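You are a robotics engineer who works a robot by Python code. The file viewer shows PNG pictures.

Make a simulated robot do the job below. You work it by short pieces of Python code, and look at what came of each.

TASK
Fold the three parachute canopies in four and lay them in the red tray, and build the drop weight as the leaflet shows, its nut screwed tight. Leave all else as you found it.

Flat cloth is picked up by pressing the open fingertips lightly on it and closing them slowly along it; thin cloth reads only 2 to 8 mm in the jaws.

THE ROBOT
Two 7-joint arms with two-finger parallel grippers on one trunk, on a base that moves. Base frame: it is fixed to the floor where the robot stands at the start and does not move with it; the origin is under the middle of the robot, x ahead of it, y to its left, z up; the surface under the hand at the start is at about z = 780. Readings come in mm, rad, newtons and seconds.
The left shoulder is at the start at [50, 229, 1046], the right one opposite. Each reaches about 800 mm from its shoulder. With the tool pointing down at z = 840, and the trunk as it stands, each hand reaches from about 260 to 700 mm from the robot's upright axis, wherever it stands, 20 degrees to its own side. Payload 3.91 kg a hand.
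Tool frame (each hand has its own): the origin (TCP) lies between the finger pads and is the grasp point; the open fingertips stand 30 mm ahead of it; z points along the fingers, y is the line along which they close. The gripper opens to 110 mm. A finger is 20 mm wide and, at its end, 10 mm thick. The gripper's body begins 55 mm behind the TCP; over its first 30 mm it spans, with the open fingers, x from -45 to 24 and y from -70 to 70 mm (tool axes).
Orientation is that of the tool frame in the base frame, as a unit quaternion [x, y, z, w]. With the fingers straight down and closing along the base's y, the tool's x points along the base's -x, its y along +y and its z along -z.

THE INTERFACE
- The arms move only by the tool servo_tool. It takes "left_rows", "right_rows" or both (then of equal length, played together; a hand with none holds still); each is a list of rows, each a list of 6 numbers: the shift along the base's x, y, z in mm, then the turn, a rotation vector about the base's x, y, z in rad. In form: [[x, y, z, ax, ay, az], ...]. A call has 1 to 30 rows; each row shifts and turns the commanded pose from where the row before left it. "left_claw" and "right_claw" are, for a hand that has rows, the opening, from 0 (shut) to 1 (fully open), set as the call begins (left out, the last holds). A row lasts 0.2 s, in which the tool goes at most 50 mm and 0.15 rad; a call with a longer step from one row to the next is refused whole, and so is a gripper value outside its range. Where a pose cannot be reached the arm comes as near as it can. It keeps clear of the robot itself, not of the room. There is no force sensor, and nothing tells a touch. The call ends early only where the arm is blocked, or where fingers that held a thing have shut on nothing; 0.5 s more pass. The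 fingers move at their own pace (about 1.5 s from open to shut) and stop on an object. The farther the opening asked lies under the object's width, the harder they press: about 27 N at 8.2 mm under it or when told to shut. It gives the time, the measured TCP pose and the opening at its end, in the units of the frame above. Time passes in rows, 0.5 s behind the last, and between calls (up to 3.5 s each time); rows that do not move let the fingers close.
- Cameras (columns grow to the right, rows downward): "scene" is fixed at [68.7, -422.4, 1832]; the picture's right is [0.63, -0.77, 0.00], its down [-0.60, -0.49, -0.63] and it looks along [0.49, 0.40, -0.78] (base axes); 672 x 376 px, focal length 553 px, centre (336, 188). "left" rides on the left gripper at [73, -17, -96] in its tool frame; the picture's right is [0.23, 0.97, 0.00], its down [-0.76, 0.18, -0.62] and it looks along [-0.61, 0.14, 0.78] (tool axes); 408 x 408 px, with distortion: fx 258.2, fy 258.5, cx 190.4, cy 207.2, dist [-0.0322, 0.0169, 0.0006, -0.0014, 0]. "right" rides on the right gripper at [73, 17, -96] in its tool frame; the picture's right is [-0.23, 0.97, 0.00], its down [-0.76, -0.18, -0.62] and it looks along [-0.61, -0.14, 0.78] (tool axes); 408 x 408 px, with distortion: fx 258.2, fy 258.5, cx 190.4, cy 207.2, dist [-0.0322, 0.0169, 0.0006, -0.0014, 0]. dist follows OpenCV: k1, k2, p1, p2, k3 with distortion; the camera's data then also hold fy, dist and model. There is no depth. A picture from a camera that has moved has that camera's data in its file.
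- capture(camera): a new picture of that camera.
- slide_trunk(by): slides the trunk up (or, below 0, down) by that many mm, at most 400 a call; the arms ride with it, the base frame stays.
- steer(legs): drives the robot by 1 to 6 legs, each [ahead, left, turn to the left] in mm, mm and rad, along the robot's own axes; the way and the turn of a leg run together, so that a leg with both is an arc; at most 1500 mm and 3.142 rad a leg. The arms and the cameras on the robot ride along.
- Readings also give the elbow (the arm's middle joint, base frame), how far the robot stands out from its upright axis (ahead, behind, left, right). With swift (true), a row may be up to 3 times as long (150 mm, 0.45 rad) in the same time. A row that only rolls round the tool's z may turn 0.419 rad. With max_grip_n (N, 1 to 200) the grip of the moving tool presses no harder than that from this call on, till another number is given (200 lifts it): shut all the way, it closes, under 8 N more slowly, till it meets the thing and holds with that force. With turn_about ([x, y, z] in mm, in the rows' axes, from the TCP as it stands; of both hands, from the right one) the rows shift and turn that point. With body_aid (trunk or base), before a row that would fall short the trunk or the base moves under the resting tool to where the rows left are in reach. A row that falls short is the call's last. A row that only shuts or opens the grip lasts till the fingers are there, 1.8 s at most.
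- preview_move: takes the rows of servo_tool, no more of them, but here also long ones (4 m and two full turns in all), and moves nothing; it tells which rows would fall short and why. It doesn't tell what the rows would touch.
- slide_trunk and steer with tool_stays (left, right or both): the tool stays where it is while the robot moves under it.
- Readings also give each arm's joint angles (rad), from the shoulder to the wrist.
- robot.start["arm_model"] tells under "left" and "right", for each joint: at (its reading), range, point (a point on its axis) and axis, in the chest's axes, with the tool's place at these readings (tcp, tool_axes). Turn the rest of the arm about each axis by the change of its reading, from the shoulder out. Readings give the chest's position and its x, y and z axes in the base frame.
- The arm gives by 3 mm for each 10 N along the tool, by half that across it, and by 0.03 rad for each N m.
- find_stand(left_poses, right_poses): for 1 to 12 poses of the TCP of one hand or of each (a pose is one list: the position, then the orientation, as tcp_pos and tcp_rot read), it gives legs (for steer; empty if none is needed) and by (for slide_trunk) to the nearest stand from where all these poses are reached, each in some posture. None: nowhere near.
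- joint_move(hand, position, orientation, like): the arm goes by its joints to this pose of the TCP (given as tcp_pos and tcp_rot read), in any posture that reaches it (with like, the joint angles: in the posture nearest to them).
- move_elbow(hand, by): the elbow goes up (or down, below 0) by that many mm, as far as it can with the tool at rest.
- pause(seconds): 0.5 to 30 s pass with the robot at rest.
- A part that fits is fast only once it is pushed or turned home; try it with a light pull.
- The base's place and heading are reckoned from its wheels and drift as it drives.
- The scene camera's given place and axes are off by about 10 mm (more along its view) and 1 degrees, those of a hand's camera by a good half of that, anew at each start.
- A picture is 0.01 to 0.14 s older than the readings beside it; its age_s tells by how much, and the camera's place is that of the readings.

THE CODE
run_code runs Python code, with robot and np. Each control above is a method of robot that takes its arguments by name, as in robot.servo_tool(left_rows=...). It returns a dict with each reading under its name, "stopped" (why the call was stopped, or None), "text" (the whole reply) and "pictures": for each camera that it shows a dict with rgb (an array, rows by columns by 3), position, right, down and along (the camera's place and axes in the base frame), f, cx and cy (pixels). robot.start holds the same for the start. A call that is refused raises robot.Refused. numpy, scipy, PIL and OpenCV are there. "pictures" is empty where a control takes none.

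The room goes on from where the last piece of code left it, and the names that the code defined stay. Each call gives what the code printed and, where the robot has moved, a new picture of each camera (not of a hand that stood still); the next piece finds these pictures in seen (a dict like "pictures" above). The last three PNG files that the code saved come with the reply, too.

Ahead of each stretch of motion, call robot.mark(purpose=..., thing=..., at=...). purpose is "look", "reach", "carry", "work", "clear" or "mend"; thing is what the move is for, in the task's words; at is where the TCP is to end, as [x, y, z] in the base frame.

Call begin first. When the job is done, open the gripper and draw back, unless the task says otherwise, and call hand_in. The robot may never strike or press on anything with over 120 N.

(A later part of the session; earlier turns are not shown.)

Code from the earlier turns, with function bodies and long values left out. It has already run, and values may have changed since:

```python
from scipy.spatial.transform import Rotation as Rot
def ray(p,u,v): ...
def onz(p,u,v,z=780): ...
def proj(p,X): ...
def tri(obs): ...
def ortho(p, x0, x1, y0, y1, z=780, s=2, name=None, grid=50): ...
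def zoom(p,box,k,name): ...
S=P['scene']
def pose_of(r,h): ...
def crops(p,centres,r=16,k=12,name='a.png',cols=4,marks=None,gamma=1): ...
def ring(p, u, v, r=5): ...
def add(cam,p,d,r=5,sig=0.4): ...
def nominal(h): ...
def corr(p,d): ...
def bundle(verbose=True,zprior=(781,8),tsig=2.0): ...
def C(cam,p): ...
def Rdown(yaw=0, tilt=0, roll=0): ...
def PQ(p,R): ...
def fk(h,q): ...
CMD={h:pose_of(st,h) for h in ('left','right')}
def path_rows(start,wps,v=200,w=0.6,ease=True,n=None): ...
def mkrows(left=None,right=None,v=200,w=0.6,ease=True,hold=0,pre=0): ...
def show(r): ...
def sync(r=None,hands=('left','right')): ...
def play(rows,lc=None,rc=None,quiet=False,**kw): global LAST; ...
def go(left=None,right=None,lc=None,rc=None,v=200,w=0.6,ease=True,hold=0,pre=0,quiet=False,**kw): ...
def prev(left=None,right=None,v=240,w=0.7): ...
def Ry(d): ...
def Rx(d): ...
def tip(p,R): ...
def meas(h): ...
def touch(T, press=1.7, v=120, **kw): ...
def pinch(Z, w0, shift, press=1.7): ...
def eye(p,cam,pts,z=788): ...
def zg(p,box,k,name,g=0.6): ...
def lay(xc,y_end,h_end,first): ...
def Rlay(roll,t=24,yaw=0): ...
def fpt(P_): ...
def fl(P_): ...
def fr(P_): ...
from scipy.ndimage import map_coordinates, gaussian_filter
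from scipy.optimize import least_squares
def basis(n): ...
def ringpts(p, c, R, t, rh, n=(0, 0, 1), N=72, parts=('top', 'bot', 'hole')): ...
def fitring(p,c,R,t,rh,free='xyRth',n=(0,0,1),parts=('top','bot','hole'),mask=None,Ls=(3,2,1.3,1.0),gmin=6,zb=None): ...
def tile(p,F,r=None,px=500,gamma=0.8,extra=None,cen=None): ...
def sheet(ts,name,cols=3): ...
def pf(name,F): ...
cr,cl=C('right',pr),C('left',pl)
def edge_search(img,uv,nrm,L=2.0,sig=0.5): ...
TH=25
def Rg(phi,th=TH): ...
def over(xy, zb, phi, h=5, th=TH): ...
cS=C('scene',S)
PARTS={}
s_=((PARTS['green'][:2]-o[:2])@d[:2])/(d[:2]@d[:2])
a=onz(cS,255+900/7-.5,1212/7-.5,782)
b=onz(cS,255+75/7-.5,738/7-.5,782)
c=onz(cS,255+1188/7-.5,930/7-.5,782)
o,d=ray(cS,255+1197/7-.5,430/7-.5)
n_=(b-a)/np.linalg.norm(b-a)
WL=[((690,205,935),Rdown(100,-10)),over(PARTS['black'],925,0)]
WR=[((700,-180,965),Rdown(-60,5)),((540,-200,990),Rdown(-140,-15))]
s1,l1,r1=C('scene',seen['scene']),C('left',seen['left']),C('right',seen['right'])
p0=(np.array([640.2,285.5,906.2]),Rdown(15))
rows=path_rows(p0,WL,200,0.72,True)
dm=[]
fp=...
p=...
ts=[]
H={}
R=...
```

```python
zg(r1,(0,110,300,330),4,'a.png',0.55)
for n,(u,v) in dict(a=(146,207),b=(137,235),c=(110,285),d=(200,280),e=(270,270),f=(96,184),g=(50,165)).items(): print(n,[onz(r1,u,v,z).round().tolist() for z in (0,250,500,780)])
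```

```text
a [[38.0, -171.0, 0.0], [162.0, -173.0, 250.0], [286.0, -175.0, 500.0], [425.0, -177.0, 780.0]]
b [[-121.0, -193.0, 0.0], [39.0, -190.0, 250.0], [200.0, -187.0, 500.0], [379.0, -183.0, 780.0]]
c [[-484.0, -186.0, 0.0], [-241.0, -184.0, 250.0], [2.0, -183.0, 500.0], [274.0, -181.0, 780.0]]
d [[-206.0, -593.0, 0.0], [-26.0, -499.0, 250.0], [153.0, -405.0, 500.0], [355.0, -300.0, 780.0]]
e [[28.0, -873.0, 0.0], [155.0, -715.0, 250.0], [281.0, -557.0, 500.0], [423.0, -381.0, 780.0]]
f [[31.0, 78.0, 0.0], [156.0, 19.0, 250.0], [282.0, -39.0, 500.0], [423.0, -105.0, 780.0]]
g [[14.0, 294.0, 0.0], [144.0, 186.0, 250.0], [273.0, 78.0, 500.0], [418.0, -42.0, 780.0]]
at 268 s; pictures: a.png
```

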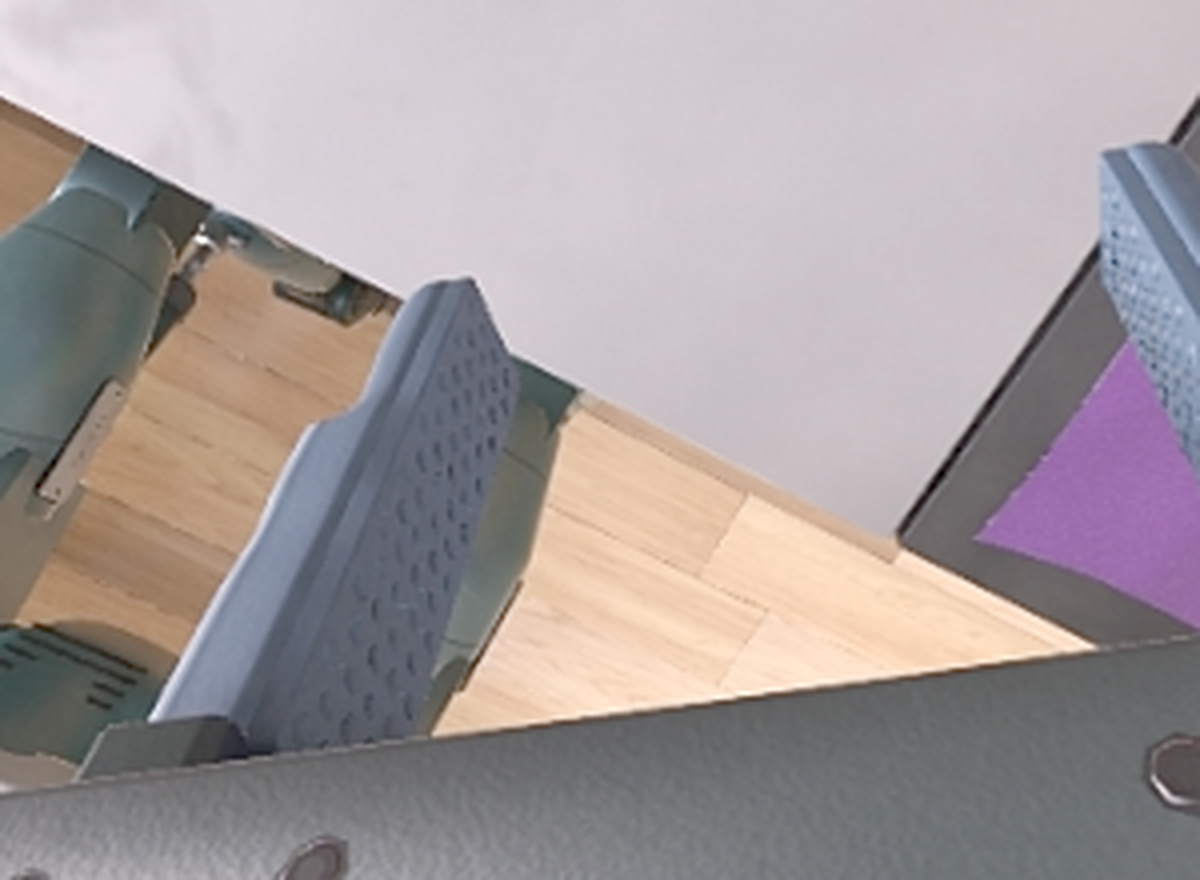

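```python
robot.mark(purpose='reach',thing='parts of the drop weight',at=CMD['left'][0].round().tolist())
LAST=robot.steer(legs=[[0,0,float(np.radians(-36))]],tool_stays='left');sync();show(LAST);print(LAST['text'][:300])
```

```text
t=273.2 
 L tcp [732.5 162.5 956.7] err [0. 0. 0.] rot 0.000 w 77.5 elbow [ 490.  403. 1059.] q [2.78, 1.55, -2.52, 1.99, -1.82, 1.58, 1.02]
 R tcp [ 352.9 -398.9  989.6] err [0. 0. 0.] rot 0.000 w 85.2 elbow [  49. -527. 1076.] q [1.7, 1.0, -1.28, 2.07, -1.42, 1.65, 0.4] 
 base [124.7, -2.3, -0.599] out [480.0, 300.0, 600.0, 540.0] chest z 1046.7
time: 273.2
left_tcp_pos: [732.5, 162.5, 956.7]
left_tcp_rot: [0.977, 0.01, 0.214, -0.002]
left_gripper_width: 77.5
left_joint angles: [2.78, 1.546, -2.519, 1.991, -1.815, 1.58, 1.021]
left_elbow: [490.1, 402.7, 1059.0]
right_tcp_pos: [352.9, -398.9, 989.6]
right_tcp_rot: [0.99, 0.05, 0.129, -0.003]
at 273 s; pictures: scene, right, left
```

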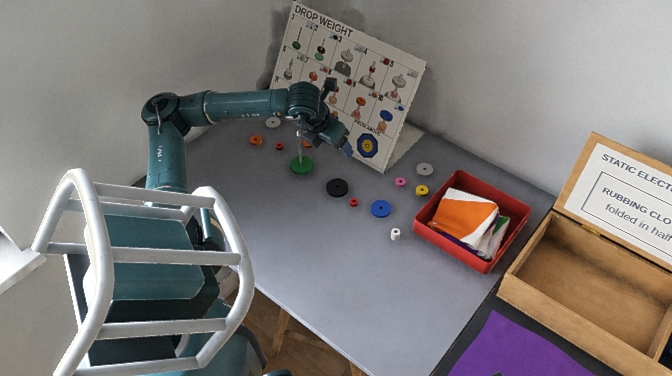

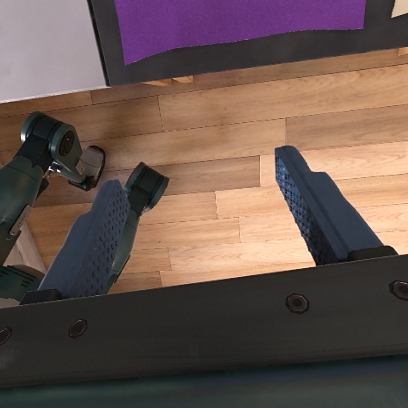

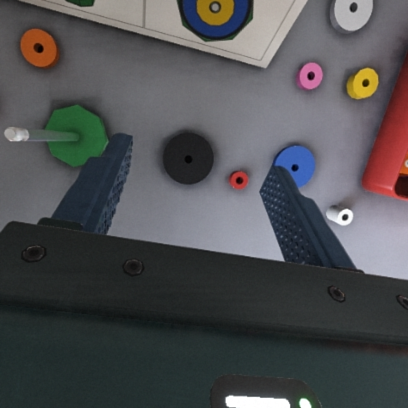

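```python
s2,l2=C('scene',seen['scene']),C('left',seen['left'])
ts=[];H2={}
for n,uv,R,t in [('black',(188,159),28,8),('redA',(239,181),10,11),('pink',(312,76),13,8),('nut',(366,83),14.5,12),('orA',(38,47),16,8),('white',(346,217),9.7,25)]:
    F=fitring(l2,onz(l2,*uv,785+t),R,t,4.1,free='xyRh',zb=785,parts=('top','hole'),Ls=(2,1.5,1,1),gmin=3);pf(n,F);H2[n]=F['c']
def rigid(A,B):
    A,B=np.array(A)[:,:2],np.array(B)[:,:2];a,b=A.mean(0),B.mean(0);M=(A-a).T@(B-b);th=np.arctan2(M[0,1]-M[1,0],M[0,0]+M[1,1])
    R=np.array([[np.cos(th),-np.sin(th)],[np.sin(th),np.cos(th)]]);f=lambda P_:(np.array(P_)[...,:2]-a)@R.T+b
    print('rot deg %.2f'%np.degrees(th),'shift',(b-a).round(1),'res',(f(A)-B).round(1).tolist());return f
W2T=rigid([PARTS[n] for n in H2],[H2[n] for n in H2])
PT={n:W2T(PARTS[n]) for n in PARTS};PT.update({n:H2[n][:2] for n in H2});PT['green']=onz(l2,76,136,795)[:2]
print({k:v.round().tolist() for k,v in PT.items()})
o,d=ray(l2,10.5,134);s_=((PT['green']-o[:2])@d[:2])/(d[:2]@d[:2]);print('rod tip',o+s_*d)
zg(l2,(0,90,130,180),10,'a.png',0.8)
PHI=dict(black=0,greyB=20,redA=0,greyA=20,white=0,orA=-50,redB=0,orB=20,blue=0,pink=10)
for n,ph in PHI.items():
    print(n,end=': ');prev([over(PT[n],925,ph),over(PT[n],785,ph),over(PT[n],925,ph),over(PT['green'],925,10),over(PT['green'],795,10)],v=700,w=2)
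print('nut',end=': ');prev([((*PT['nut'],900),Rdown(265)),((*PT['nut'],815),Rdown(265))],v=700,w=2)
```

```text
black c [738.58, 156.65, 793.0] D 55.34 t 8.00 hole 8.17 rms 0.08 {'top': 61, 'hole': 36}
redA c [728.25, 96.1, 796.0] D 19.40 t 11.00 hole 7.93 rms 0.07 {'top': 56, 'hole': 36}
pink c [851.77, 48.62, 793.0] D 25.41 t 8.00 hole 8.12 rms 0.05 {'top': 62, 'hole': 36}
nut c [859.21, -11.75, 797.0] D 29.05 t 12.00 hole 7.78 rms 0.06 {'top': 65, 'hole': 36}
orA c [809.29, 317.48, 793.0] D 31.83 t 8.00 hole 8.43 rms 0.06 {'top': 61, 'hole': 36}
white c [714.53, -34.01, 810.0] D 19.58 t 25.00 hole 7.55 rms 0.05 {'top': 67, 'hole': 36}
rot deg 1.13 shift [-4.9 14.5] res [[0.8, 3.3], [-0.8, 0.5], [1.2, -0.7], [2.2, 0.2], [0.6, 3.8], [-3.9, -7.1]]
{'black': [739.0, 157.0], 'redA': [728.0, 96.0], 'blue': [755.0, 35.0], 'white': [715.0, -34.0], 'pink': [852.0, 49.0], 'nut': [859.0, -12.0], 'greyA': [927.0, 26.0], 'orA': [809.0, 317.0], 'redB': [750.0, 370.0], 'orB': [727.0, 437.0], 'greyB': [806.0, 449.0], 'green': [737.0, 273.0]}
rod tip [736.1 273.3 910.4]
black: every row is in reach
greyB: every row is in reach
redA: every row is in reach
greyA: every row is in reach
white: every row is in reach
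orA: every row is in reach
redB: every row is in reach
orB: every row is in reach
blue: every row is in reach
pink: every row is in reach
nut: every row is in reach
at 273 s; pictures: scene, a.png
```

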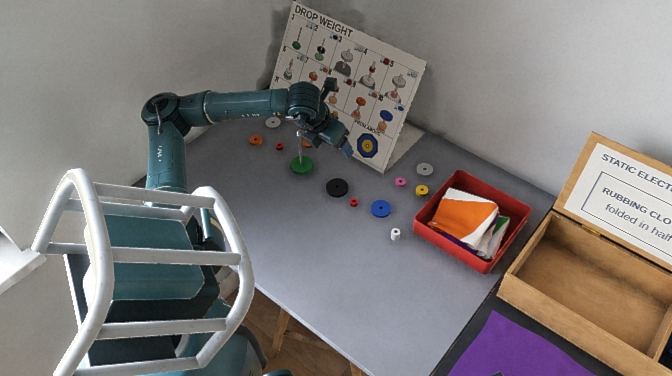

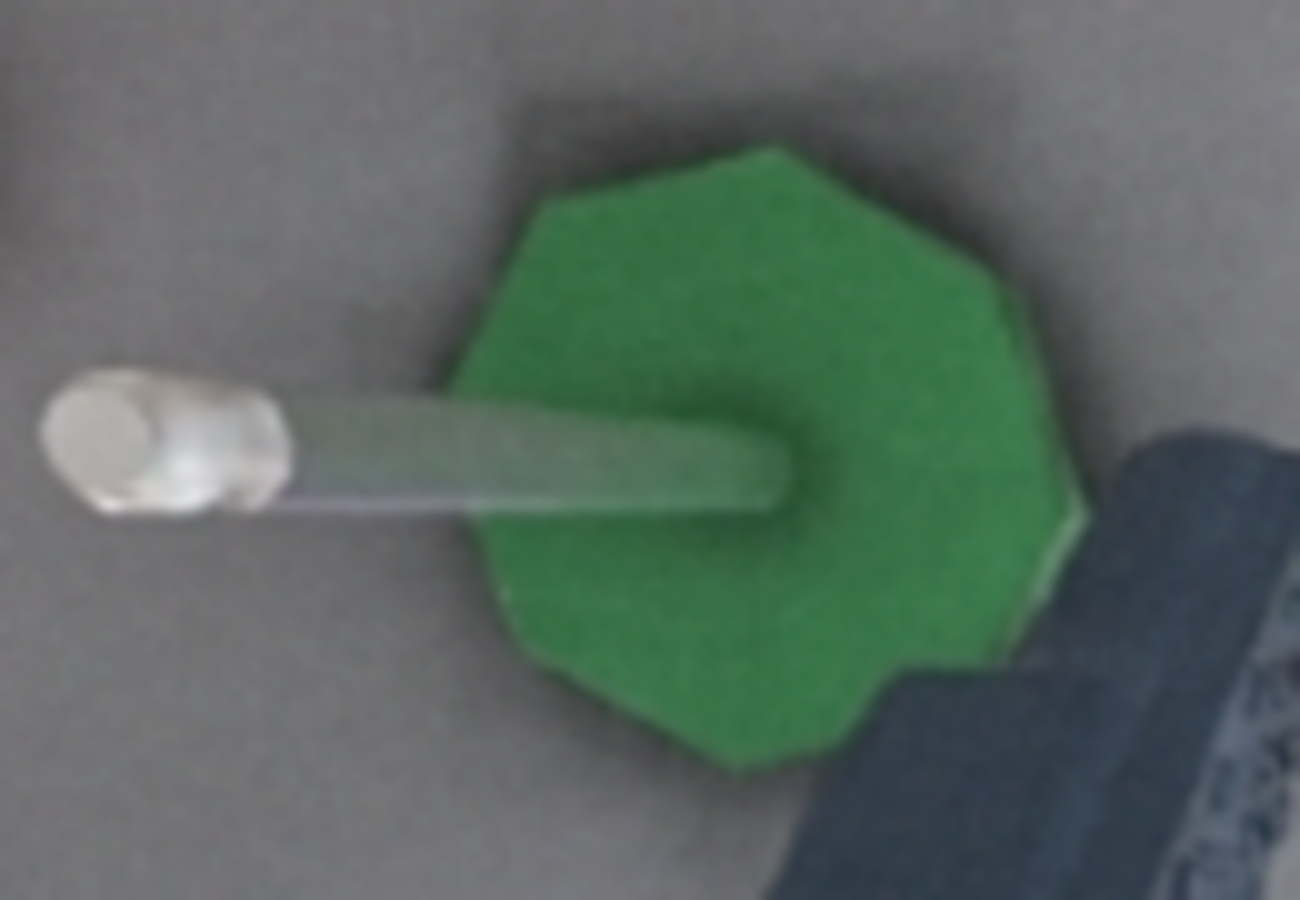

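```python
ROD=np.array([736.5,273.3,910.])
def boxpts(x,y,z,st=6):
    g=[np.linspace(a,b,max(2,int(abs(b-a)/st)+1)) for a,b in (x,y,z)];X=np.stack(np.meshgrid(*g,indexing='ij'),-1)
    m=np.zeros(X.shape[:3],bool);m[[0,-1]]=1;m[:,[0,-1]]=1;m[:,:,[0,-1]]=1;return X[m]
def handpts(w,h='left'):
    s=-1 if h=='left' else 1
    f=np.vstack([boxpts((-10,10),(k*w/2,k*(w/2+10)),(10,30),4) for k in(1,-1)]+[boxpts((-11,11),(k*w/2,k*(w/2+19)),(-55,10),5) for k in(1,-1)])
    return dict(fing=f,body=np.vstack([boxpts((-45,24),(-70,70),(-85,-55),4),boxpts((-48,30),(-70,70),(-130,-85),8),boxpts((-50,50),(-50,50),(-240,-130),12)]),cam=boxpts((58,100),(s*17-24,s*17+24),(-122,-84),6))
def dbox(X,lo,hi): return np.linalg.norm(np.maximum(0,np.maximum(np.array(lo)-X,X-np.array(hi))),axis=1)
OFF=np.array([-5,12,3.])   # told frame minus scene frame
DIM=dict(black=(55.5,8),greyA=(41,7),greyB=(41,7),redA=(19.5,11),redB=(19.5,11),white=(19.5,20),orA=(32,8),orB=(32,8),blue=(50,8),pink=(25.5,9),nut=(29,13))
DONE=[]
def clear(W,w,skip=(),v=200,h='left',start=None):
    p,R=start or CMD[h];rows=path_rows((p,R),W,60,0.3,False);HP=handpts(w,h);res={}
    for row in rows:
        p=p+row[:3];R=Rot.from_rotvec(row[3:]).as_matrix()@R
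        for k,Q in HP.items():
            X=p+Q@R.T;Y=X-OFF;D={}
            D['rod']=np.hypot(np.maximum(0,np.hypot(*(X[:,:2]-ROD[:2]).T)-4),np.maximum(0,X[:,2]-ROD[2]))
            dn=(859-Y[:,0])*0.877+(Y[:,2]-782)*0.481
            D['leaflet']=np.hypot(np.maximum(dn,0),np.maximum(0,85-Y[:,1]))
            D['tray']=dbox(Y,(750,-270,782),(948,-73,828));D['wall']=565-Y[:,1]
            for n,(d,t) in DIM.items():
                if n not in DONE and n not in skip: D[n]=np.hypot(np.maximum(0,np.hypot(*(X[:,:2]-PT[n][:2]).T)-d/2),np.maximum(0,X[:,2]-785-t))
            for n,d in D.items(): res[n+'/'+k]=min(res.get(n+'/'+k,1e9),d.min())
    print('clearance',{k:round(float(x),1) for k,x in res.items() if x<20})
def lowz(P_): return (P_[0]+P_[1]@[-10,0,30])[2]
def snap():
    return C('left',robot.capture(camera='left')['pictures']['left'])
W=[over(PT['black'],830,0),over(PT['black'],785,0)]
clear(W,76,skip=['black'])
robot.mark(purpose='reach',thing='black disc',at=W[-1][0].round().tolist())
go(W,v=150,hold=1)
print('low corner',lowz(pose_of(LAST,'left')))
p3=snap();F=fitring(p3,(*PT['black'],793),27.7,8,4.1,free='xyRh',zb=785,parts=('top','hole'),Ls=(5,3,1.5,1),gmin=3);pf('black',F);sheet([tile(p3,F,px=800,gamma=0.6)],'a.png',1)
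```

```text
clearance {'redA/fing': 2.8}
t=274.8 
 L tcp [730.4 157.  816.7] err [0.4 0.4 0.3] rot 0.004 w 77.5 elbow [ 489.  404. 1045.] q [2.37, 1.57, -2.57, 2.02, -2.07, 1.19, 1.18]
 R tcp [ 352.9 -399.   989.5] err [ 0.  -0.1 -0.1] rot 0.000 w 85.2 elbow [  49. -528. 1076.] q [1.68, 1.0, -1.27, 2.07, -1.43, 1.65, 0.4] 
 base [124.7, -2.3, -0.599] out [480.0, 300.0, 600.0, 540.0] chest z 1048.5
low corner 785.2890329699131
black c [740.14, 155.1, 793.0] D 54.58 t 8.00 hole 8.53 rms 0.10 {'top': 66, 'hole': 36}
at 275 s; pictures: scene, left, a.png
```

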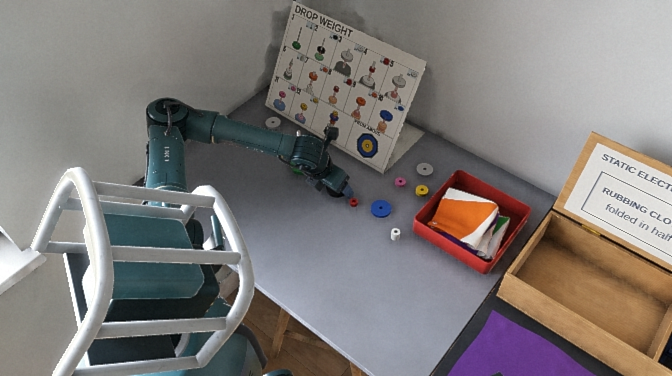

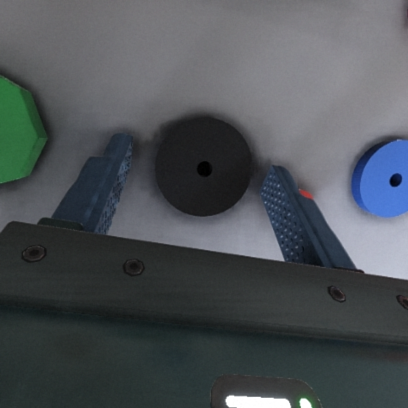

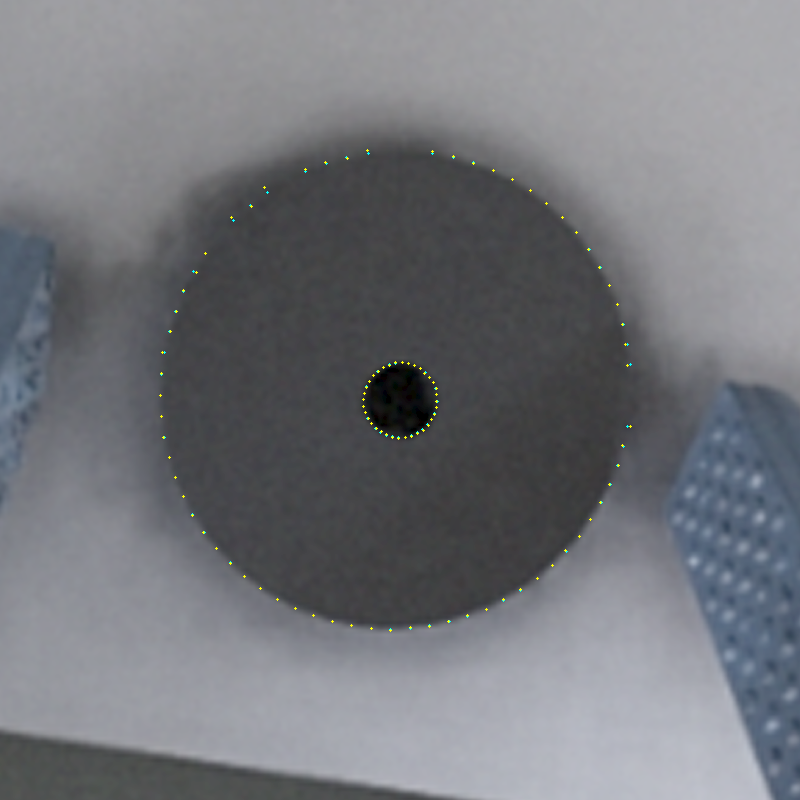

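```python
def settle(xy,z,phi,thr=0.9):
    for it in range(4):
        go([over(xy,z,phi)],v=25,hold=1,quiet=True);e=lowz(pose_of(LAST,'left'))-z;print('settle',z,round(e,2))
        if e>thr: break
        z-=1.5
    return z,e
z,e=settle((740.3,154.8),781.5,0);show(LAST)
```

```text
settle 781.5 0.99
t=275.4 
 L tcp [731.5 155.4 813.9] err [-0.2  0.6  1. ] rot 0.004 w 77.7 elbow [ 491.  402. 1048.] q [2.36, 1.55, -2.58, 2.02, -2.07, 1.18, 1.19]
 R tcp [ 352.8 -398.9  989.6] err [-0.1  0.   0. ] rot 0.000 w 85.2 elbow [  49. -528. 1076.] q [1.68, 1.0, -1.27, 2.07, -1.43, 1.65, 0.4] 
 base [124.7, -2.3, -0.599] out [480.0, 300.0, 600.0, 550.0] chest z 1048.6
at 275 s; pictures: scene
```

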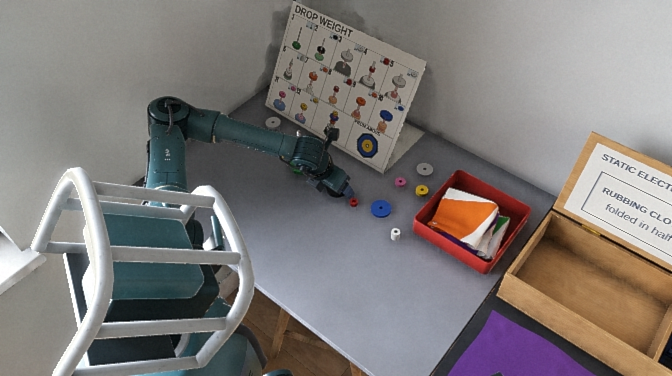

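```python
p4=snap()
go([CMD['left']],lc=0,max_grip_n=18,quiet=True) if False else None
r=play({'left':[[0.]*6]},lc=0,max_grip_n=18,quiet=True);print('width',r['left_gripper_width'])
PR=10
def dirs(phi): a=np.radians(phi);return np.array([np.cos(a),np.sin(a)]),np.array([-np.sin(a),np.cos(a)])
dF,dL=dirs(PR)
DONE.append('black')
W=[over((739,156),850,0),over((725,175),912,4),over(ROD[:2]-38*dF-25*dL,925,PR)]
clear(W,56)
robot.mark(purpose='carry',thing='black disc onto the rod',at=over(ROD[:2],795,PR)[0].round().tolist())
go(W,v=170,hold=1)
p5=snap();zg(p5,(90,30,310,250),5,'a.png',0.7)
```

```text
width 53.4
clearance {'redA/fing': 11.8}
t=279.2 
 L tcp [694.5 241.3 957. ] err [-0.4  0.7  0.6] rot 0.004 w 53.4 elbow [ 437.  433. 1002.] q [2.38, 1.84, -1.96, 2.12, -1.93, 1.78, 0.98]
 R tcp [ 352.9 -399.   989.5] err [ 0.  -0.1 -0.1] rot 0.000 w 85.2 elbow [  48. -528. 1078.] q [1.68, 1.0, -1.27, 2.07, -1.44, 1.65, 0.4] 
 base [124.7, -2.3, -0.599] out [480.0, 300.0, 590.0, 550.0] chest z 1052.5
at 279 s; pictures: scene, left, a.png
```

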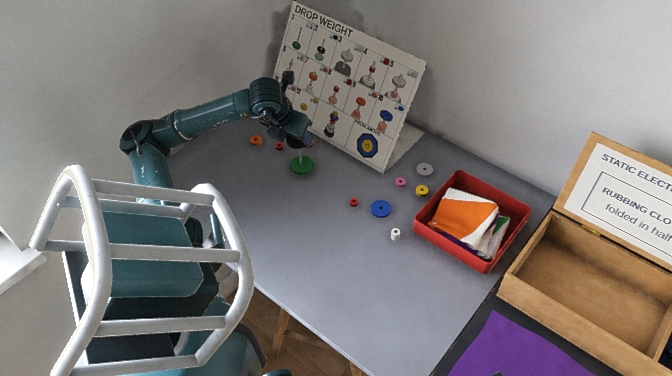

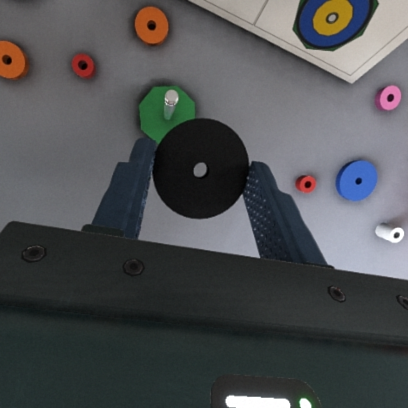

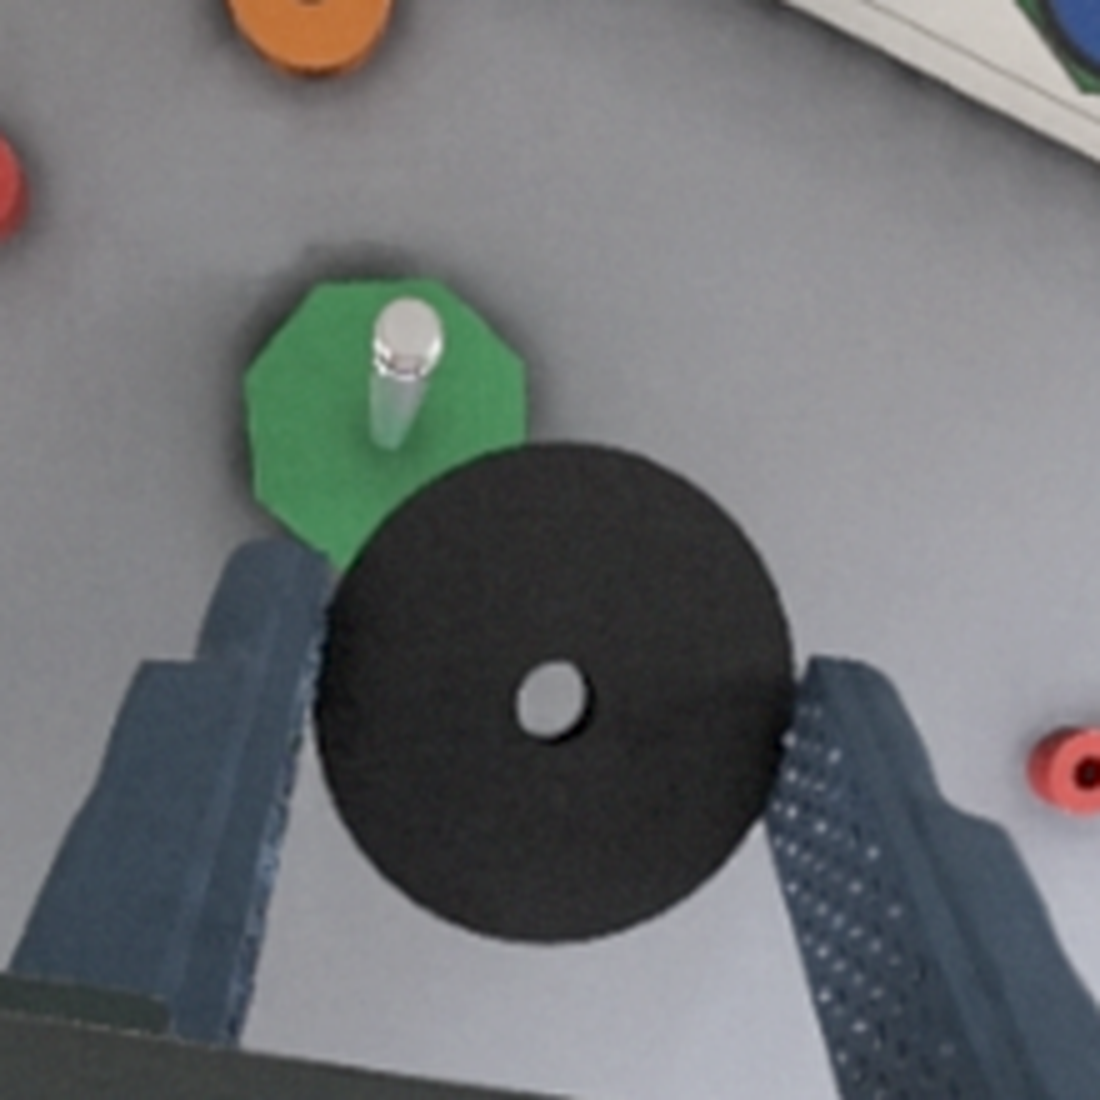

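```python
def circ(c,r,N=48): th=np.arange(N)*2*np.pi/N;e=np.stack([np.cos(th),np.sin(th),0*th],1);return np.array(c)+r*e,e
def fitarcs(p,model,x,free,Ls=(2,1.5,1,1),gmin=6,blur=0.4):
    # model(x)-> list of (centre,radius,selector(e,f)); horizontal circles
    img=gaussian_filter(p['rgb'].astype(float),(blur,blur,0));x=dict(x)
    for L in Ls:
        E=[]
        for c,r,sel in model(x):
            X,e=circ(c,r);uv=proj(p,X);tg=proj(p,X+0.1*np.cross([0,0,1],e))-uv;tg/=np.linalg.norm(tg,axis=1)[:,None];nr=np.stack([tg[:,1],-tg[:,0]],1)
            v=np.array(p['position'])-c;v[2]=0;v/=np.linalg.norm(v);f=e@v
            d,g,ok=edge_search(img,uv,nr,L);E.append((sel(e,f)&ok&(g>gmin),uv+d[:,None]*nr,nr))
        def fn(v):
            y=dict(x);y.update(zip(free,v))
            return np.concatenate([((proj(p,circ(c,r)[0])-q)*nr).sum(1)[m] for (c,r,_),(m,q,nr) in zip(model(y),E)]+[0.02*(np.array(v)-[x[k] for k in free])])
        s=least_squares(fn,[x[k] for k in free],loss='cauchy',f_scale=0.25);x.update(zip(free,s.x))
    M=model(x)
    return x,dict(c=np.array(M[0][0]),G={i:circ(c,r) for i,(c,r,_) in enumerate(M)},E=dict(enumerate(E)),rms=float(np.median(np.abs(s.fun))))
ALL=lambda e,f:np.ones(len(f),bool)
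def px(n,x,F): print(n,{k:round(float(v),2) for k,v in x.items()},'rms %.2f'%F['rms'])
P5=pose_of(LAST,'left');zb=lowz(P5)
c0=onz(p5,90+556/5-.5,30+702/5-.5,zb+8)
mh=lambda x:[(np.array([x['x'],x['y'],zb+x['t']]),x['h'],lambda e,f:f>0.1),(np.array([x['x'],x['y'],zb]),x['h'],lambda e,f:f<-0.3),(np.array([x['x'],x['y'],zb+x['t']]),x['R'],lambda e,f:(f<0)&(np.abs(e[:,:2]@dL)<0.85)),(np.array([x['x'],x['y'],zb]),x['R'],lambda e,f:(f>0.2)&(np.abs(e[:,:2]@dL)<0.85))]
xh,Fh=fitarcs(p5,mh,dict(x=c0[0],y=c0[1],t=8,h=4.2,R=27.7),'xythR');px('hole',xh,Fh)
c1=onz(p5,90+408/5-.5,30+332/5-.5,906)
mt=lambda x:[(np.array([x['x'],x['y'],x['z']]),x['r'],lambda e,f:f<0.15)]
xt,Ft=fitarcs(p5,mt,dict(x=c1[0],y=c1[1],z=906,r=3.8),'xyr');px('tip',xt,Ft)
uvt=proj(p5,Ft['c'])[0]
print('tri tip',tri([(p5,*uvt),(l2,9.5,133.2)]),'base',tri([(p5,90+388/5-.5,30+428/5-.5),(l2,75.5,135.7)]))
print('in hand h,lat',(Fh['c'][:2]-(P5[0]+P5[1]@[-10,0,30])[:2])@np.array([dF,dL]).T,'zb',zb)
sheet([tile(p5,Fh,r=14,gamma=0.5),tile(p5,Ft,r=14),tile(p5,None,r=14,cen=uvt,gamma=1.6),tile(p5,Fh,r=60,gamma=0.6),tile(l2,None,r=20,cen=(20,134),gamma=1.3)],'a.png')
```

```text
hole {'x': 702.81, 'y': 242.84, 't': 7.26, 'h': 4.3, 'R': 27.81} rms 0.14
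tip {'x': 736.73, 'y': 272.44, 'z': 906.0, 'r': 4.08} rms 0.07
tri tip (array([736.2, 272.4, 912.5]), [array([-0.1, -1. ]), array([0.5, 0.9])]) base (array([736.3, 274.2, 793.3]), [array([-0.1, -0.5]), array([0.2, 0.5])])
in hand h,lat [4.8 0.1] zb 925.5880304591893
at 279 s; pictures: a.png
```

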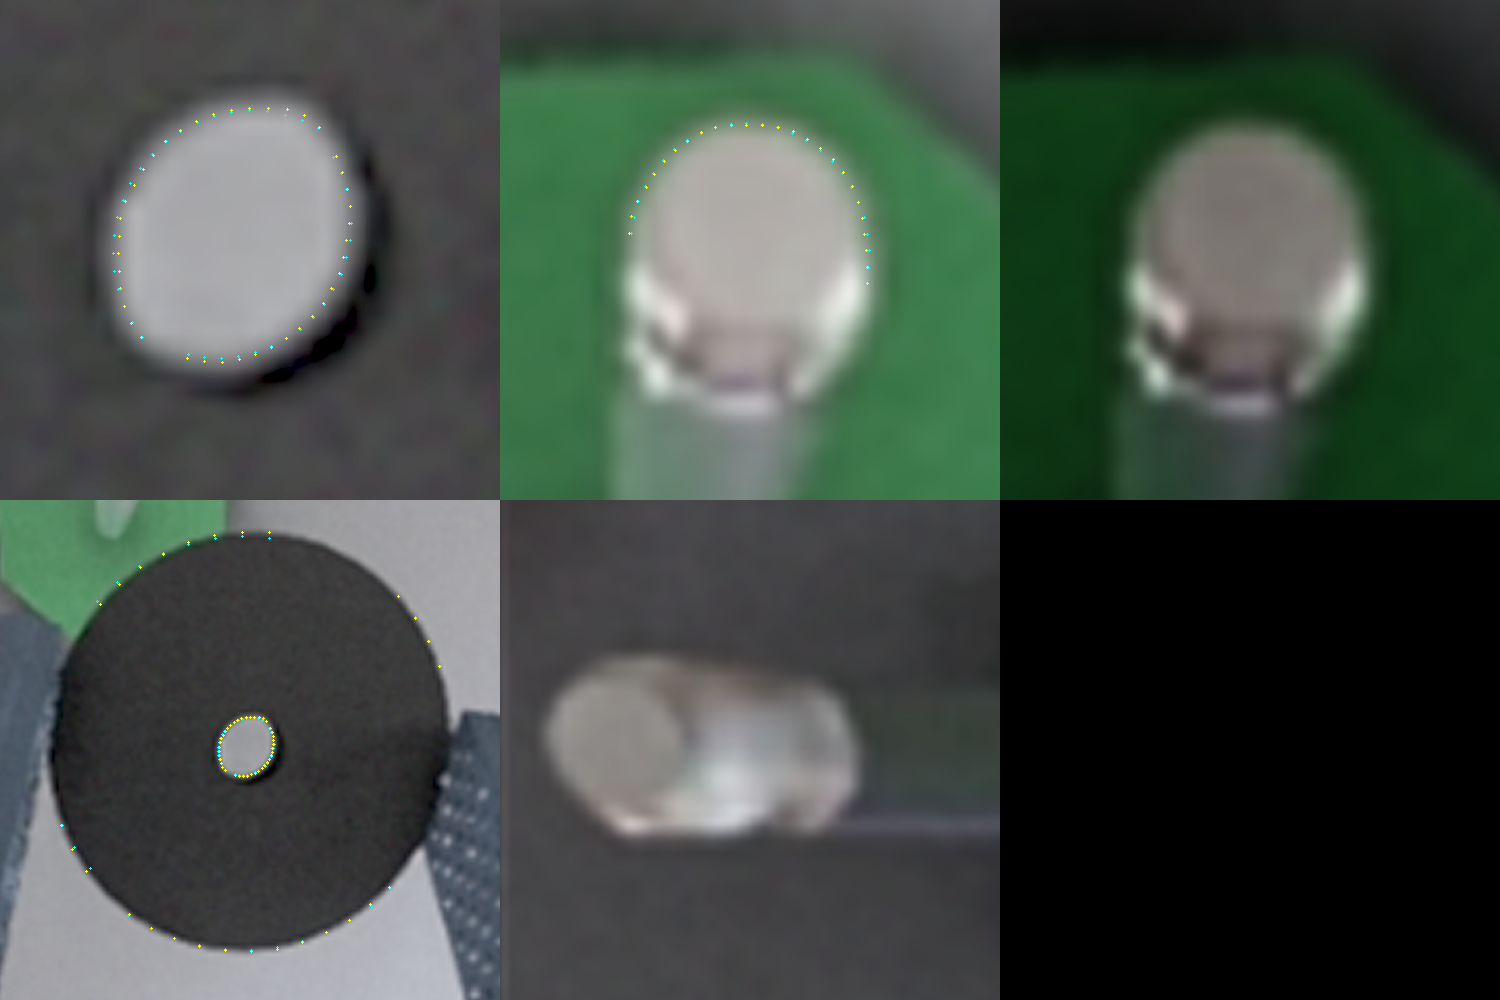

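```python
uvt2=uvt+[-0.17,-1.2]
print('tri tip',tri([(p5,*uvt2),(l2,9.6,133.3)]))
T5=P5
def totool(X,P_): return (np.array(X)-P_[0])@P_[1]
print('cam in tool',totool(p5['position'],P5))
for u,v in [(110,235.5),(200,250),(260,258)]:
    col=p5['rgb'][int(v)-8:int(v)+9,u].astype(float).sum(1);k=np.argmin(np.diff(col));v=int(v)-8+k+.5
    o,d=ray(p5,u,v);o=totool(o,P5);d=d@P5[1];print(u,v,'at x=24',(o+d*(24-o[0])/d[0]).round(1),'at z=-55',(o+d*(-55-o[2])/d[2]).round(1))
# two screws on the body's face, 
for u,v in [(33,254),(133,267),(337,294)]:
    o,d=ray(p5,u,v);o=totool(o,P5);d=d@P5[1];print('screw',[(o+d*(x-o[0])/d[0]).round(1).tolist() for x in (24,30,36)])
```

```text
tri tip (array([736.5, 272.6, 912.4]), [array([-0. , -0.3]), array([0.2, 0.3])])
cam in tool [ 68.2 -21.9 -99.2]
110 235.5 at x=24 [ 24.  -30.4 -58. ] at z=-55 [ 20.8 -31.1 -55. ]
200 248.5 at x=24 [ 24.   -9.6 -57.8] at z=-55 [ 21.   -8.8 -55. ]
260 257.5 at x=24 [ 24.    5.6 -57.7] at z=-55 [ 21.1   7.4 -55. ]
screw [[24.0, -43.4, -66.0], [30.0, -40.5, -70.5], [36.0, -37.5, -75.0]]
screw [[24.0, -24.0, -65.7], [30.0, -23.7, -70.2], [36.0, -23.4, -74.8]]
screw [[24.0, 23.2, -65.5], [30.0, 17.1, -70.1], [36.0, 11.0, -74.7]]
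at 279 s; pictures: none, as the robot has not moved
```

```python
ROD=np.array([*onz(p5,*uvt2,912.4)]);print(ROD)
HOLE=totool([xh['x'],xh['y'],zb],P5)   # centre of the hole's lower mouth, tool frame
def holeat(): p,R=pose_of(LAST,'left');return p+R@HOLE
def holeto(*pts,**kw):
    d0=holeat();p,R=CMD['left']
    return go([(p+np.array(q)-d0,R) for q in pts],**kw)
holeto((*ROD[:2],915.5),v=90,hold=1)
print('hole-tip',holeat()-ROD)
def thru(name='a.png'):
    p=snap();h=holeat();ex=np.vstack([circ(h,4.3,36)[0],circ(ROD,3.55,18)[0]]);uv=proj(p,h)[0]
    sheet([tile(p,None,r=14,cen=uv,px=600,gamma=0.8),tile(p,None,r=14,cen=uv,px=600,gamma=1.5),tile(p,None,r=14,cen=uv,px=600,gamma=0.8,extra=ex)],name);return p
p6=thru()
```

```text
[736.3 272.5 912.4]
t=280.4 
 L tcp [728.7 270.7 945.9] err [ 0.3  0.4 -0.4] rot 0.002 w 53.4 elbow [438. 433. 999.] q [2.35, 1.83, -1.96, 1.96, -1.95, 1.7, 0.84]
 R tcp [ 352.9 -398.8  989.5] err [ 0.   0.1 -0.1] rot 0.000 w 85.2 elbow [  50. -528. 1074.] q [1.68, 0.99, -1.26, 2.07, -1.43, 1.66, 0.4] 
 base [124.7, -2.3, -0.599] out [480.0, 300.0, 610.0, 540.0] chest z 1046.7
hole-tip [ 0.6 -0.3  2.1]
at 280 s; pictures: scene, left, a.png
```

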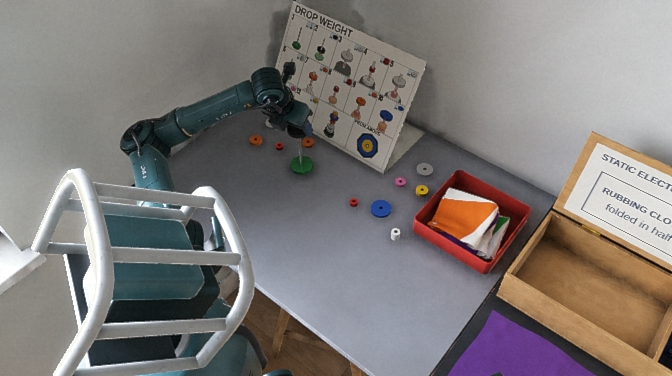

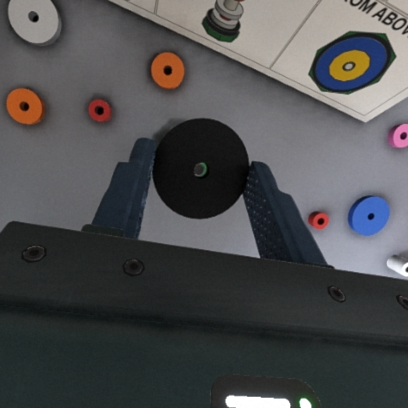

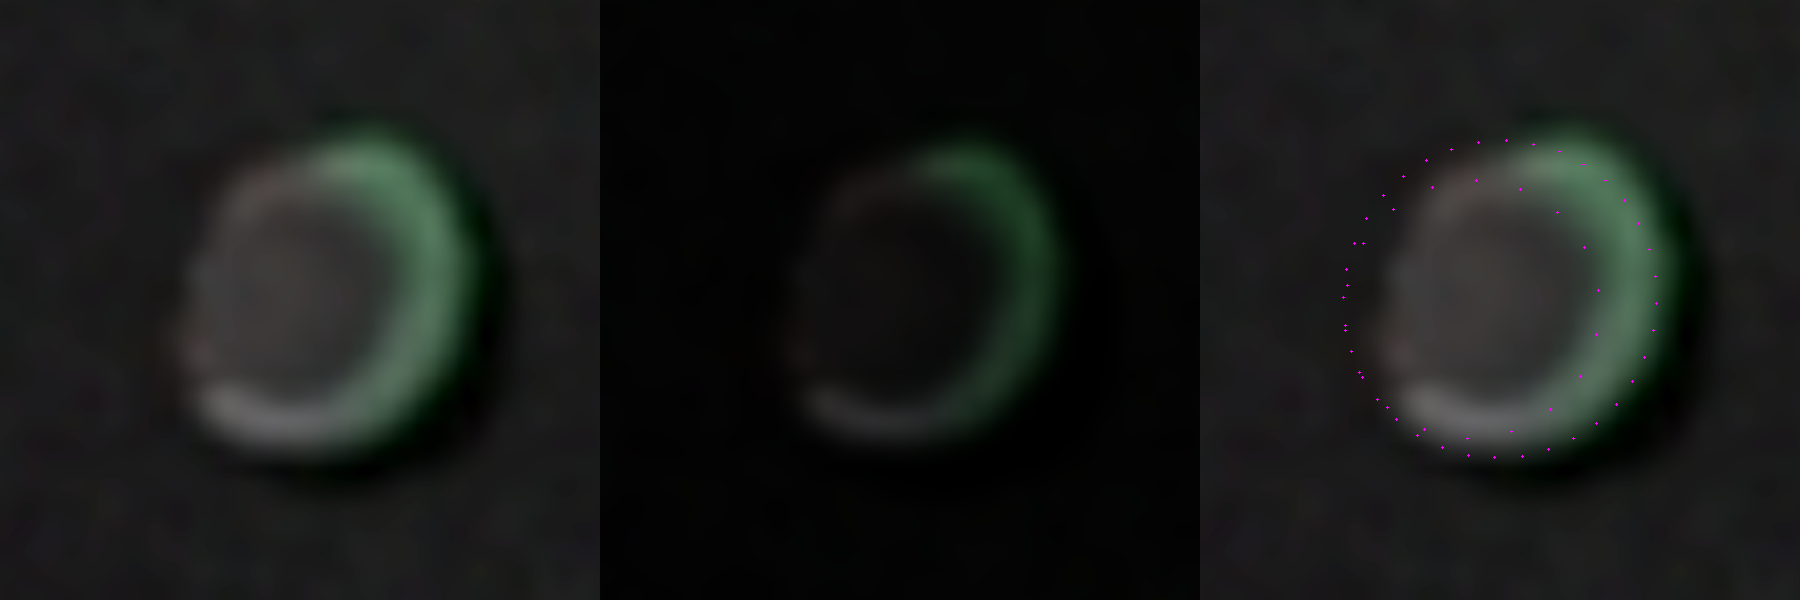

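```python
h0=holeat()
holeto((h0[0]-0.2,h0[1]+0.2,897),v=22,hold=1)
print('hole-tip',holeat()-ROD)
p7=thru()
```

```text
t=281.8 
 L tcp [728.1 271.2 930.1] err [-0.1  0.7  1.2] rot 0.002 w 53.4 elbow [432. 435. 995.] q [2.32, 1.85, -1.98, 1.98, -1.97, 1.66, 0.85]
 R tcp [ 352.7 -398.9  989.6] err [-0.2  0.   0. ] rot 0.000 w 85.2 elbow [  50. -528. 1074.] q [1.68, 0.99, -1.26, 2.07, -1.43, 1.66, 0.4] 
 base [124.7, -2.3, -0.599] out [480.0, 300.0, 610.0, 540.0] chest z 1046.8
hole-tip [  0.1   0.2 -13.7]
at 282 s; pictures: scene, left, a.png
```

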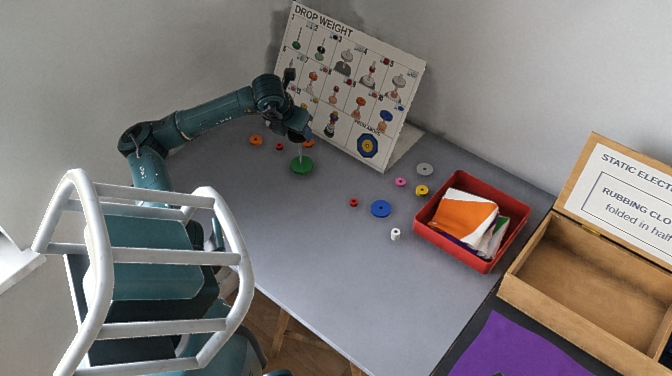

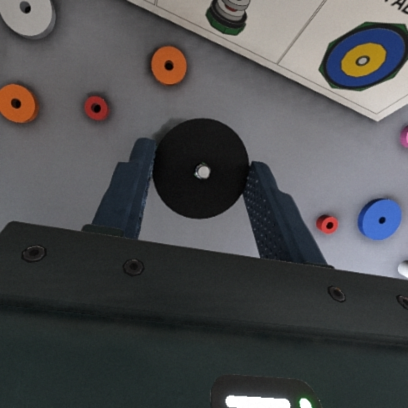

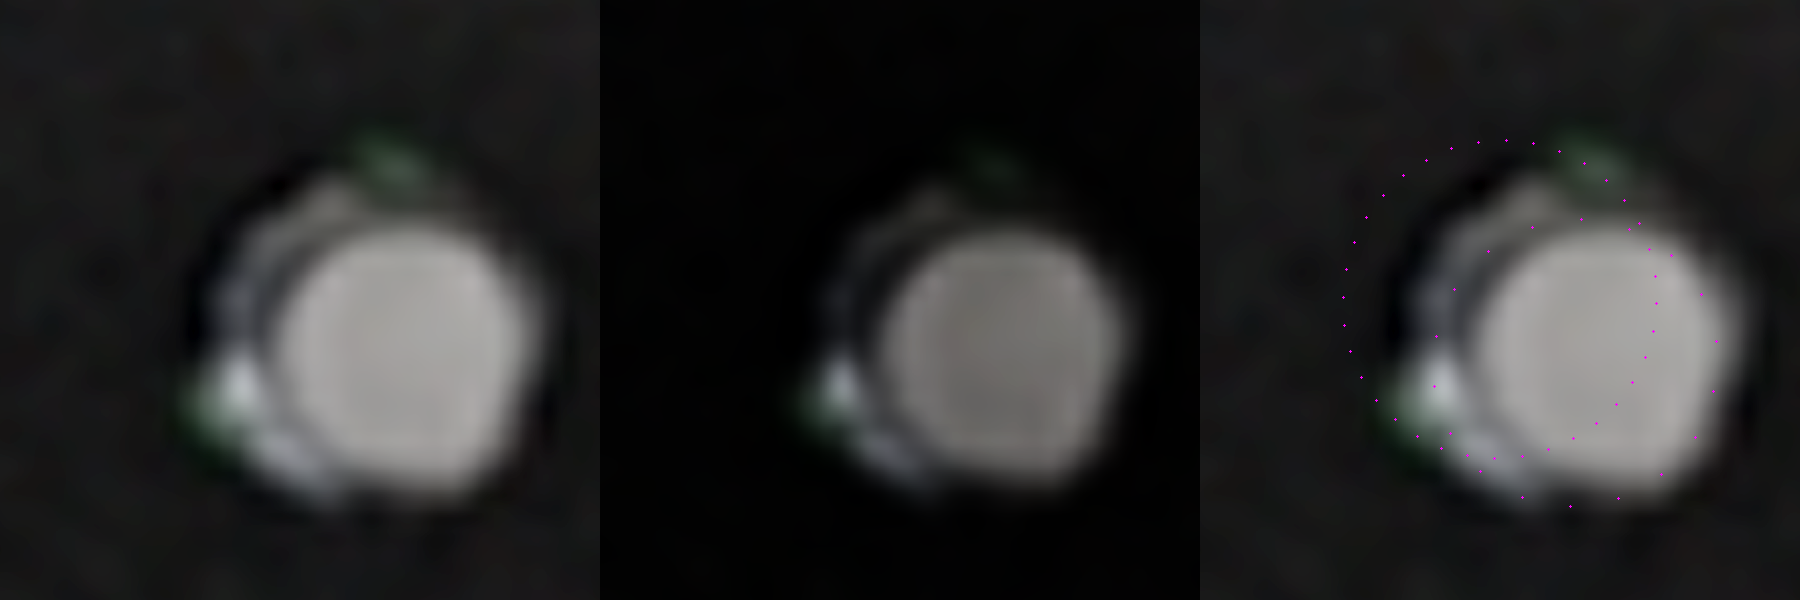

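```python
h0=holeat()
holeto((h0[0],h0[1],794.0),v=80,hold=1)
print('hole',holeat())
p8=snap()
ts=[]
for n in ['greyB','orB','redB','orA','blue','redA']:
    d,t=DIM[n];best=dict(greyB=(33,16),orB=(24,106),redB=(98,111),orA=(168,70),blue=(371,216),redA=(320,220))[n]
    F=fitring(p6,onz(p6,*best,782.4+t),d/2,t,4.2,free='xyRh',zb=782.4,parts=('top','hole'),Ls=(2,1.5,1,1),gmin=3);pf(n,F);print('   was',PT[n].round(1));PT[n]=F['c'][:2]
```

```text
t=283.8 
 L tcp [728.3 270.7 826.6] err [0.1 0.2 2.4] rot 0.010 w 53.2 elbow [413. 442. 987.] q [2.19, 1.9, -2.19, 1.98, -2.11, 1.35, 0.94]
 R tcp [ 352.6 -398.9  989.9] err [-0.3  0.   0.3] rot 0.000 w 85.2 elbow [  50. -528. 1073.] q [1.68, 0.99, -1.26, 2.06, -1.43, 1.66, 0.4] 
 base [124.7, -2.3, -0.599] out [480.0, 300.0, 610.0, 540.0] chest z 1046.3
hole [736.8 272.4 795.3]
greyB c [803.81, 443.3, 789.4] D 42.17 t 7.00 hole 8.59 rms 0.06 {'top': 40, 'hole': 36}
   was [805.7 449.3]
orB c [726.44, 432.64, 790.4] D 32.02 t 8.00 hole 8.43 rms 0.06 {'top': 61, 'hole': 36}
   was [726.6 437.3]
redB c [748.92, 365.7, 793.4] D 20.04 t 11.00 hole 8.21 rms 0.10 {'top': 50, 'hole': 36}
   was [749.6 369.8]
orA c [808.72, 317.3, 790.4] D 31.66 t 8.00 hole 8.29 rms 0.06 {'top': 42, 'hole': 36}
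   was [809.3 317.5]
blue c [754.56, 35.88, 790.4] D 48.82 t 8.00 hole 7.93 rms 0.06 {'top': 63, 'hole': 36}
   was [754.9  35.2]
redA c [727.11, 96.45, 793.4] D 19.49 t 11.00 hole 7.86 rms 0.09 {'top': 65, 'hole': 36}
   was [728.3  96.1]
at 284 s; pictures: scene, left
```

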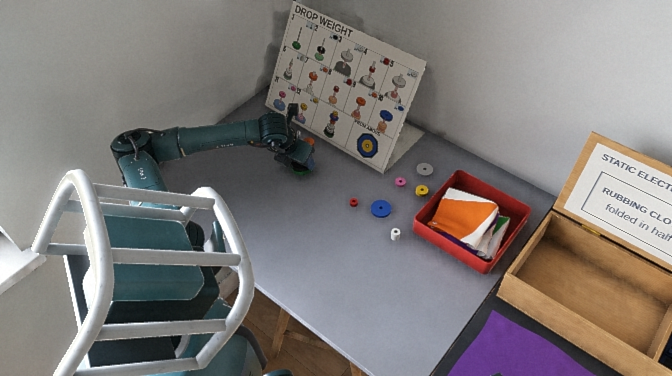

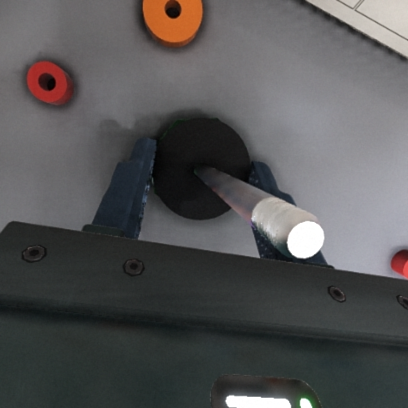

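```python
TOP=795.0+7.3; ZT=782.4
def clear(W,w,skip=(),h='left',start=None,lim=15):
    p,R=start or CMD[h];rows=path_rows((p,R),W,60,0.3,False);HP=handpts(w,h);res={}
    for row in rows:
        p=p+row[:3];R=Rot.from_rotvec(row[3:]).as_matrix()@R
        for k,Q in HP.items():
            X=p+Q@R.T;Y=X-OFF;D={}
            D['rod']=np.hypot(np.maximum(0,np.hypot(*(X[:,:2]-ROD[:2]).T)-4),np.maximum(0,X[:,2]-ROD[2]))
            if 'stack' not in skip: D['stack']=np.hypot(np.maximum(0,np.hypot(*(X[:,:2]-ROD[:2]).T)-31),np.maximum(0,X[:,2]-TOP))
            dn=(859-Y[:,0])*0.877+(Y[:,2]-782)*0.481
            D['leaflet']=np.hypot(np.maximum(dn,0),np.maximum(0,85-Y[:,1]))
            D['tray']=dbox(Y,(750,-270,782),(948,-73,828));D['wall']=565-Y[:,1]
            for n,(d,t) in DIM.items():
                if n not in DONE and n not in skip: D[n]=np.hypot(np.maximum(0,np.hypot(*(X[:,:2]-PT[n][:2]).T)-d/2),np.maximum(0,X[:,2]-ZT-t))
            for n,d in D.items(): res[n+'/'+k]=min(res.get(n+'/'+k,1e9),d.min())
    print('clearance',{k:round(float(x),1) for k,x in res.items() if x<lim});return res
OFF=np.array([-5,12,0.])
def rp(h,l): return ROD[:2]+h*dF+l*dL
W=[over(rp(-14,0),TOP+18,PR),over(rp(-38,8),TOP+45,PR),over(rp(-30,75),TOP+55,14),over(PT['greyB'],820,20)]
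res=clear(W,66,skip=['stack']);res=clear(W[1:],66,start=W[0])
```

```text
clearance {'rod/body': 11.2}
clearance {}
at 284 s; pictures: none, as the robot has not moved
```

```python
def clear(W,w,skip=(),h='left',start=None,lim=15,v=170,wr=0.6):
    p,R=start or CMD[h];rows=path_rows((p,R),W,v,wr,True);HP=handpts(w,h);res={}
    for i,row in enumerate(np.repeat(np.array(rows)/4,4,axis=0)):
        p=p+row[:3];R=Rot.from_rotvec(row[3:]).as_matrix()@R
        for k,Q in HP.items():
            X=p+Q@R.T;Y=X-OFF;D={}
            D['rod']=np.hypot(np.maximum(0,np.hypot(*(X[:,:2]-ROD[:2]).T)-4),np.maximum(0,X[:,2]-ROD[2]))
            if 'stack' not in skip or i>=8: D['stack']=np.hypot(np.maximum(0,np.hypot(*(X[:,:2]-ROD[:2]).T)-RS),np.maximum(0,X[:,2]-TOP))
            dn=(859-Y[:,0])*0.877+(Y[:,2]-782)*0.481
            D['leaflet']=np.hypot(np.maximum(dn,0),np.maximum(0,85-Y[:,1]))
            D['tray']=dbox(Y,(750,-270,782),(948,-73,828));D['wall']=565-Y[:,1]
            for n,(d,t) in DIM.items():
                if n not in DONE and n not in skip: D[n]=np.hypot(np.maximum(0,np.hypot(*(X[:,:2]-PT[n][:2]).T)-d/2),np.maximum(0,X[:,2]-ZT-t))
            for n,d in D.items(): res[n+'/'+k]=min(res.get(n+'/'+k,1e9),d.min())
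    print('clearance',{k:round(float(x),1) for k,x in res.items() if x<lim});return min(res.values())
RS=29
def look(n,name='a.png',Ls=(5,3,1.5,1),zb=None):
    p=snap();d,t=DIM[n];zb=ZT if zb is None else zb
    F=fitring(p,(*PT[n],zb+t),d/2,t,4.25,free='xy',zb=zb,parts=('top',),Ls=(7,5),gmin=3)
    F=fitring(p,F['c'],d/2,t,4.25,free='xyRh',zb=zb,parts=('top','hole'),Ls=(3,2,1.2,1),gmin=3);pf(n,F);print('  shift',(F['c'][:2]-PT[n]).round(1))
    sheet([tile(p,F,px=600)],name,1);return p,F
m=clear(W,66,skip=['stack']);assert m>8
robot.mark(purpose='clear',thing='black disc',at=W[1][0].round().tolist())
r=play({'left':[[0.]*6]},lc=66,quiet=True);print(r['left_gripper_width'])
robot.mark(purpose='reach',thing='grey washer',at=over(PT['greyB'],ZT,20)[0].round().tolist())
go(W,v=170,hold=1)
pg,Fg=look('greyB')
```

```text
clearance {'rod/body': 7.7}
Traceback (most recent call last):
  File "code111", line 23, in <module>
    m=clear(W,66,skip=['stack']);assert m>8
                                        ^^^
AssertionError
at 284 s; pictures: none, as the robot has not moved
```

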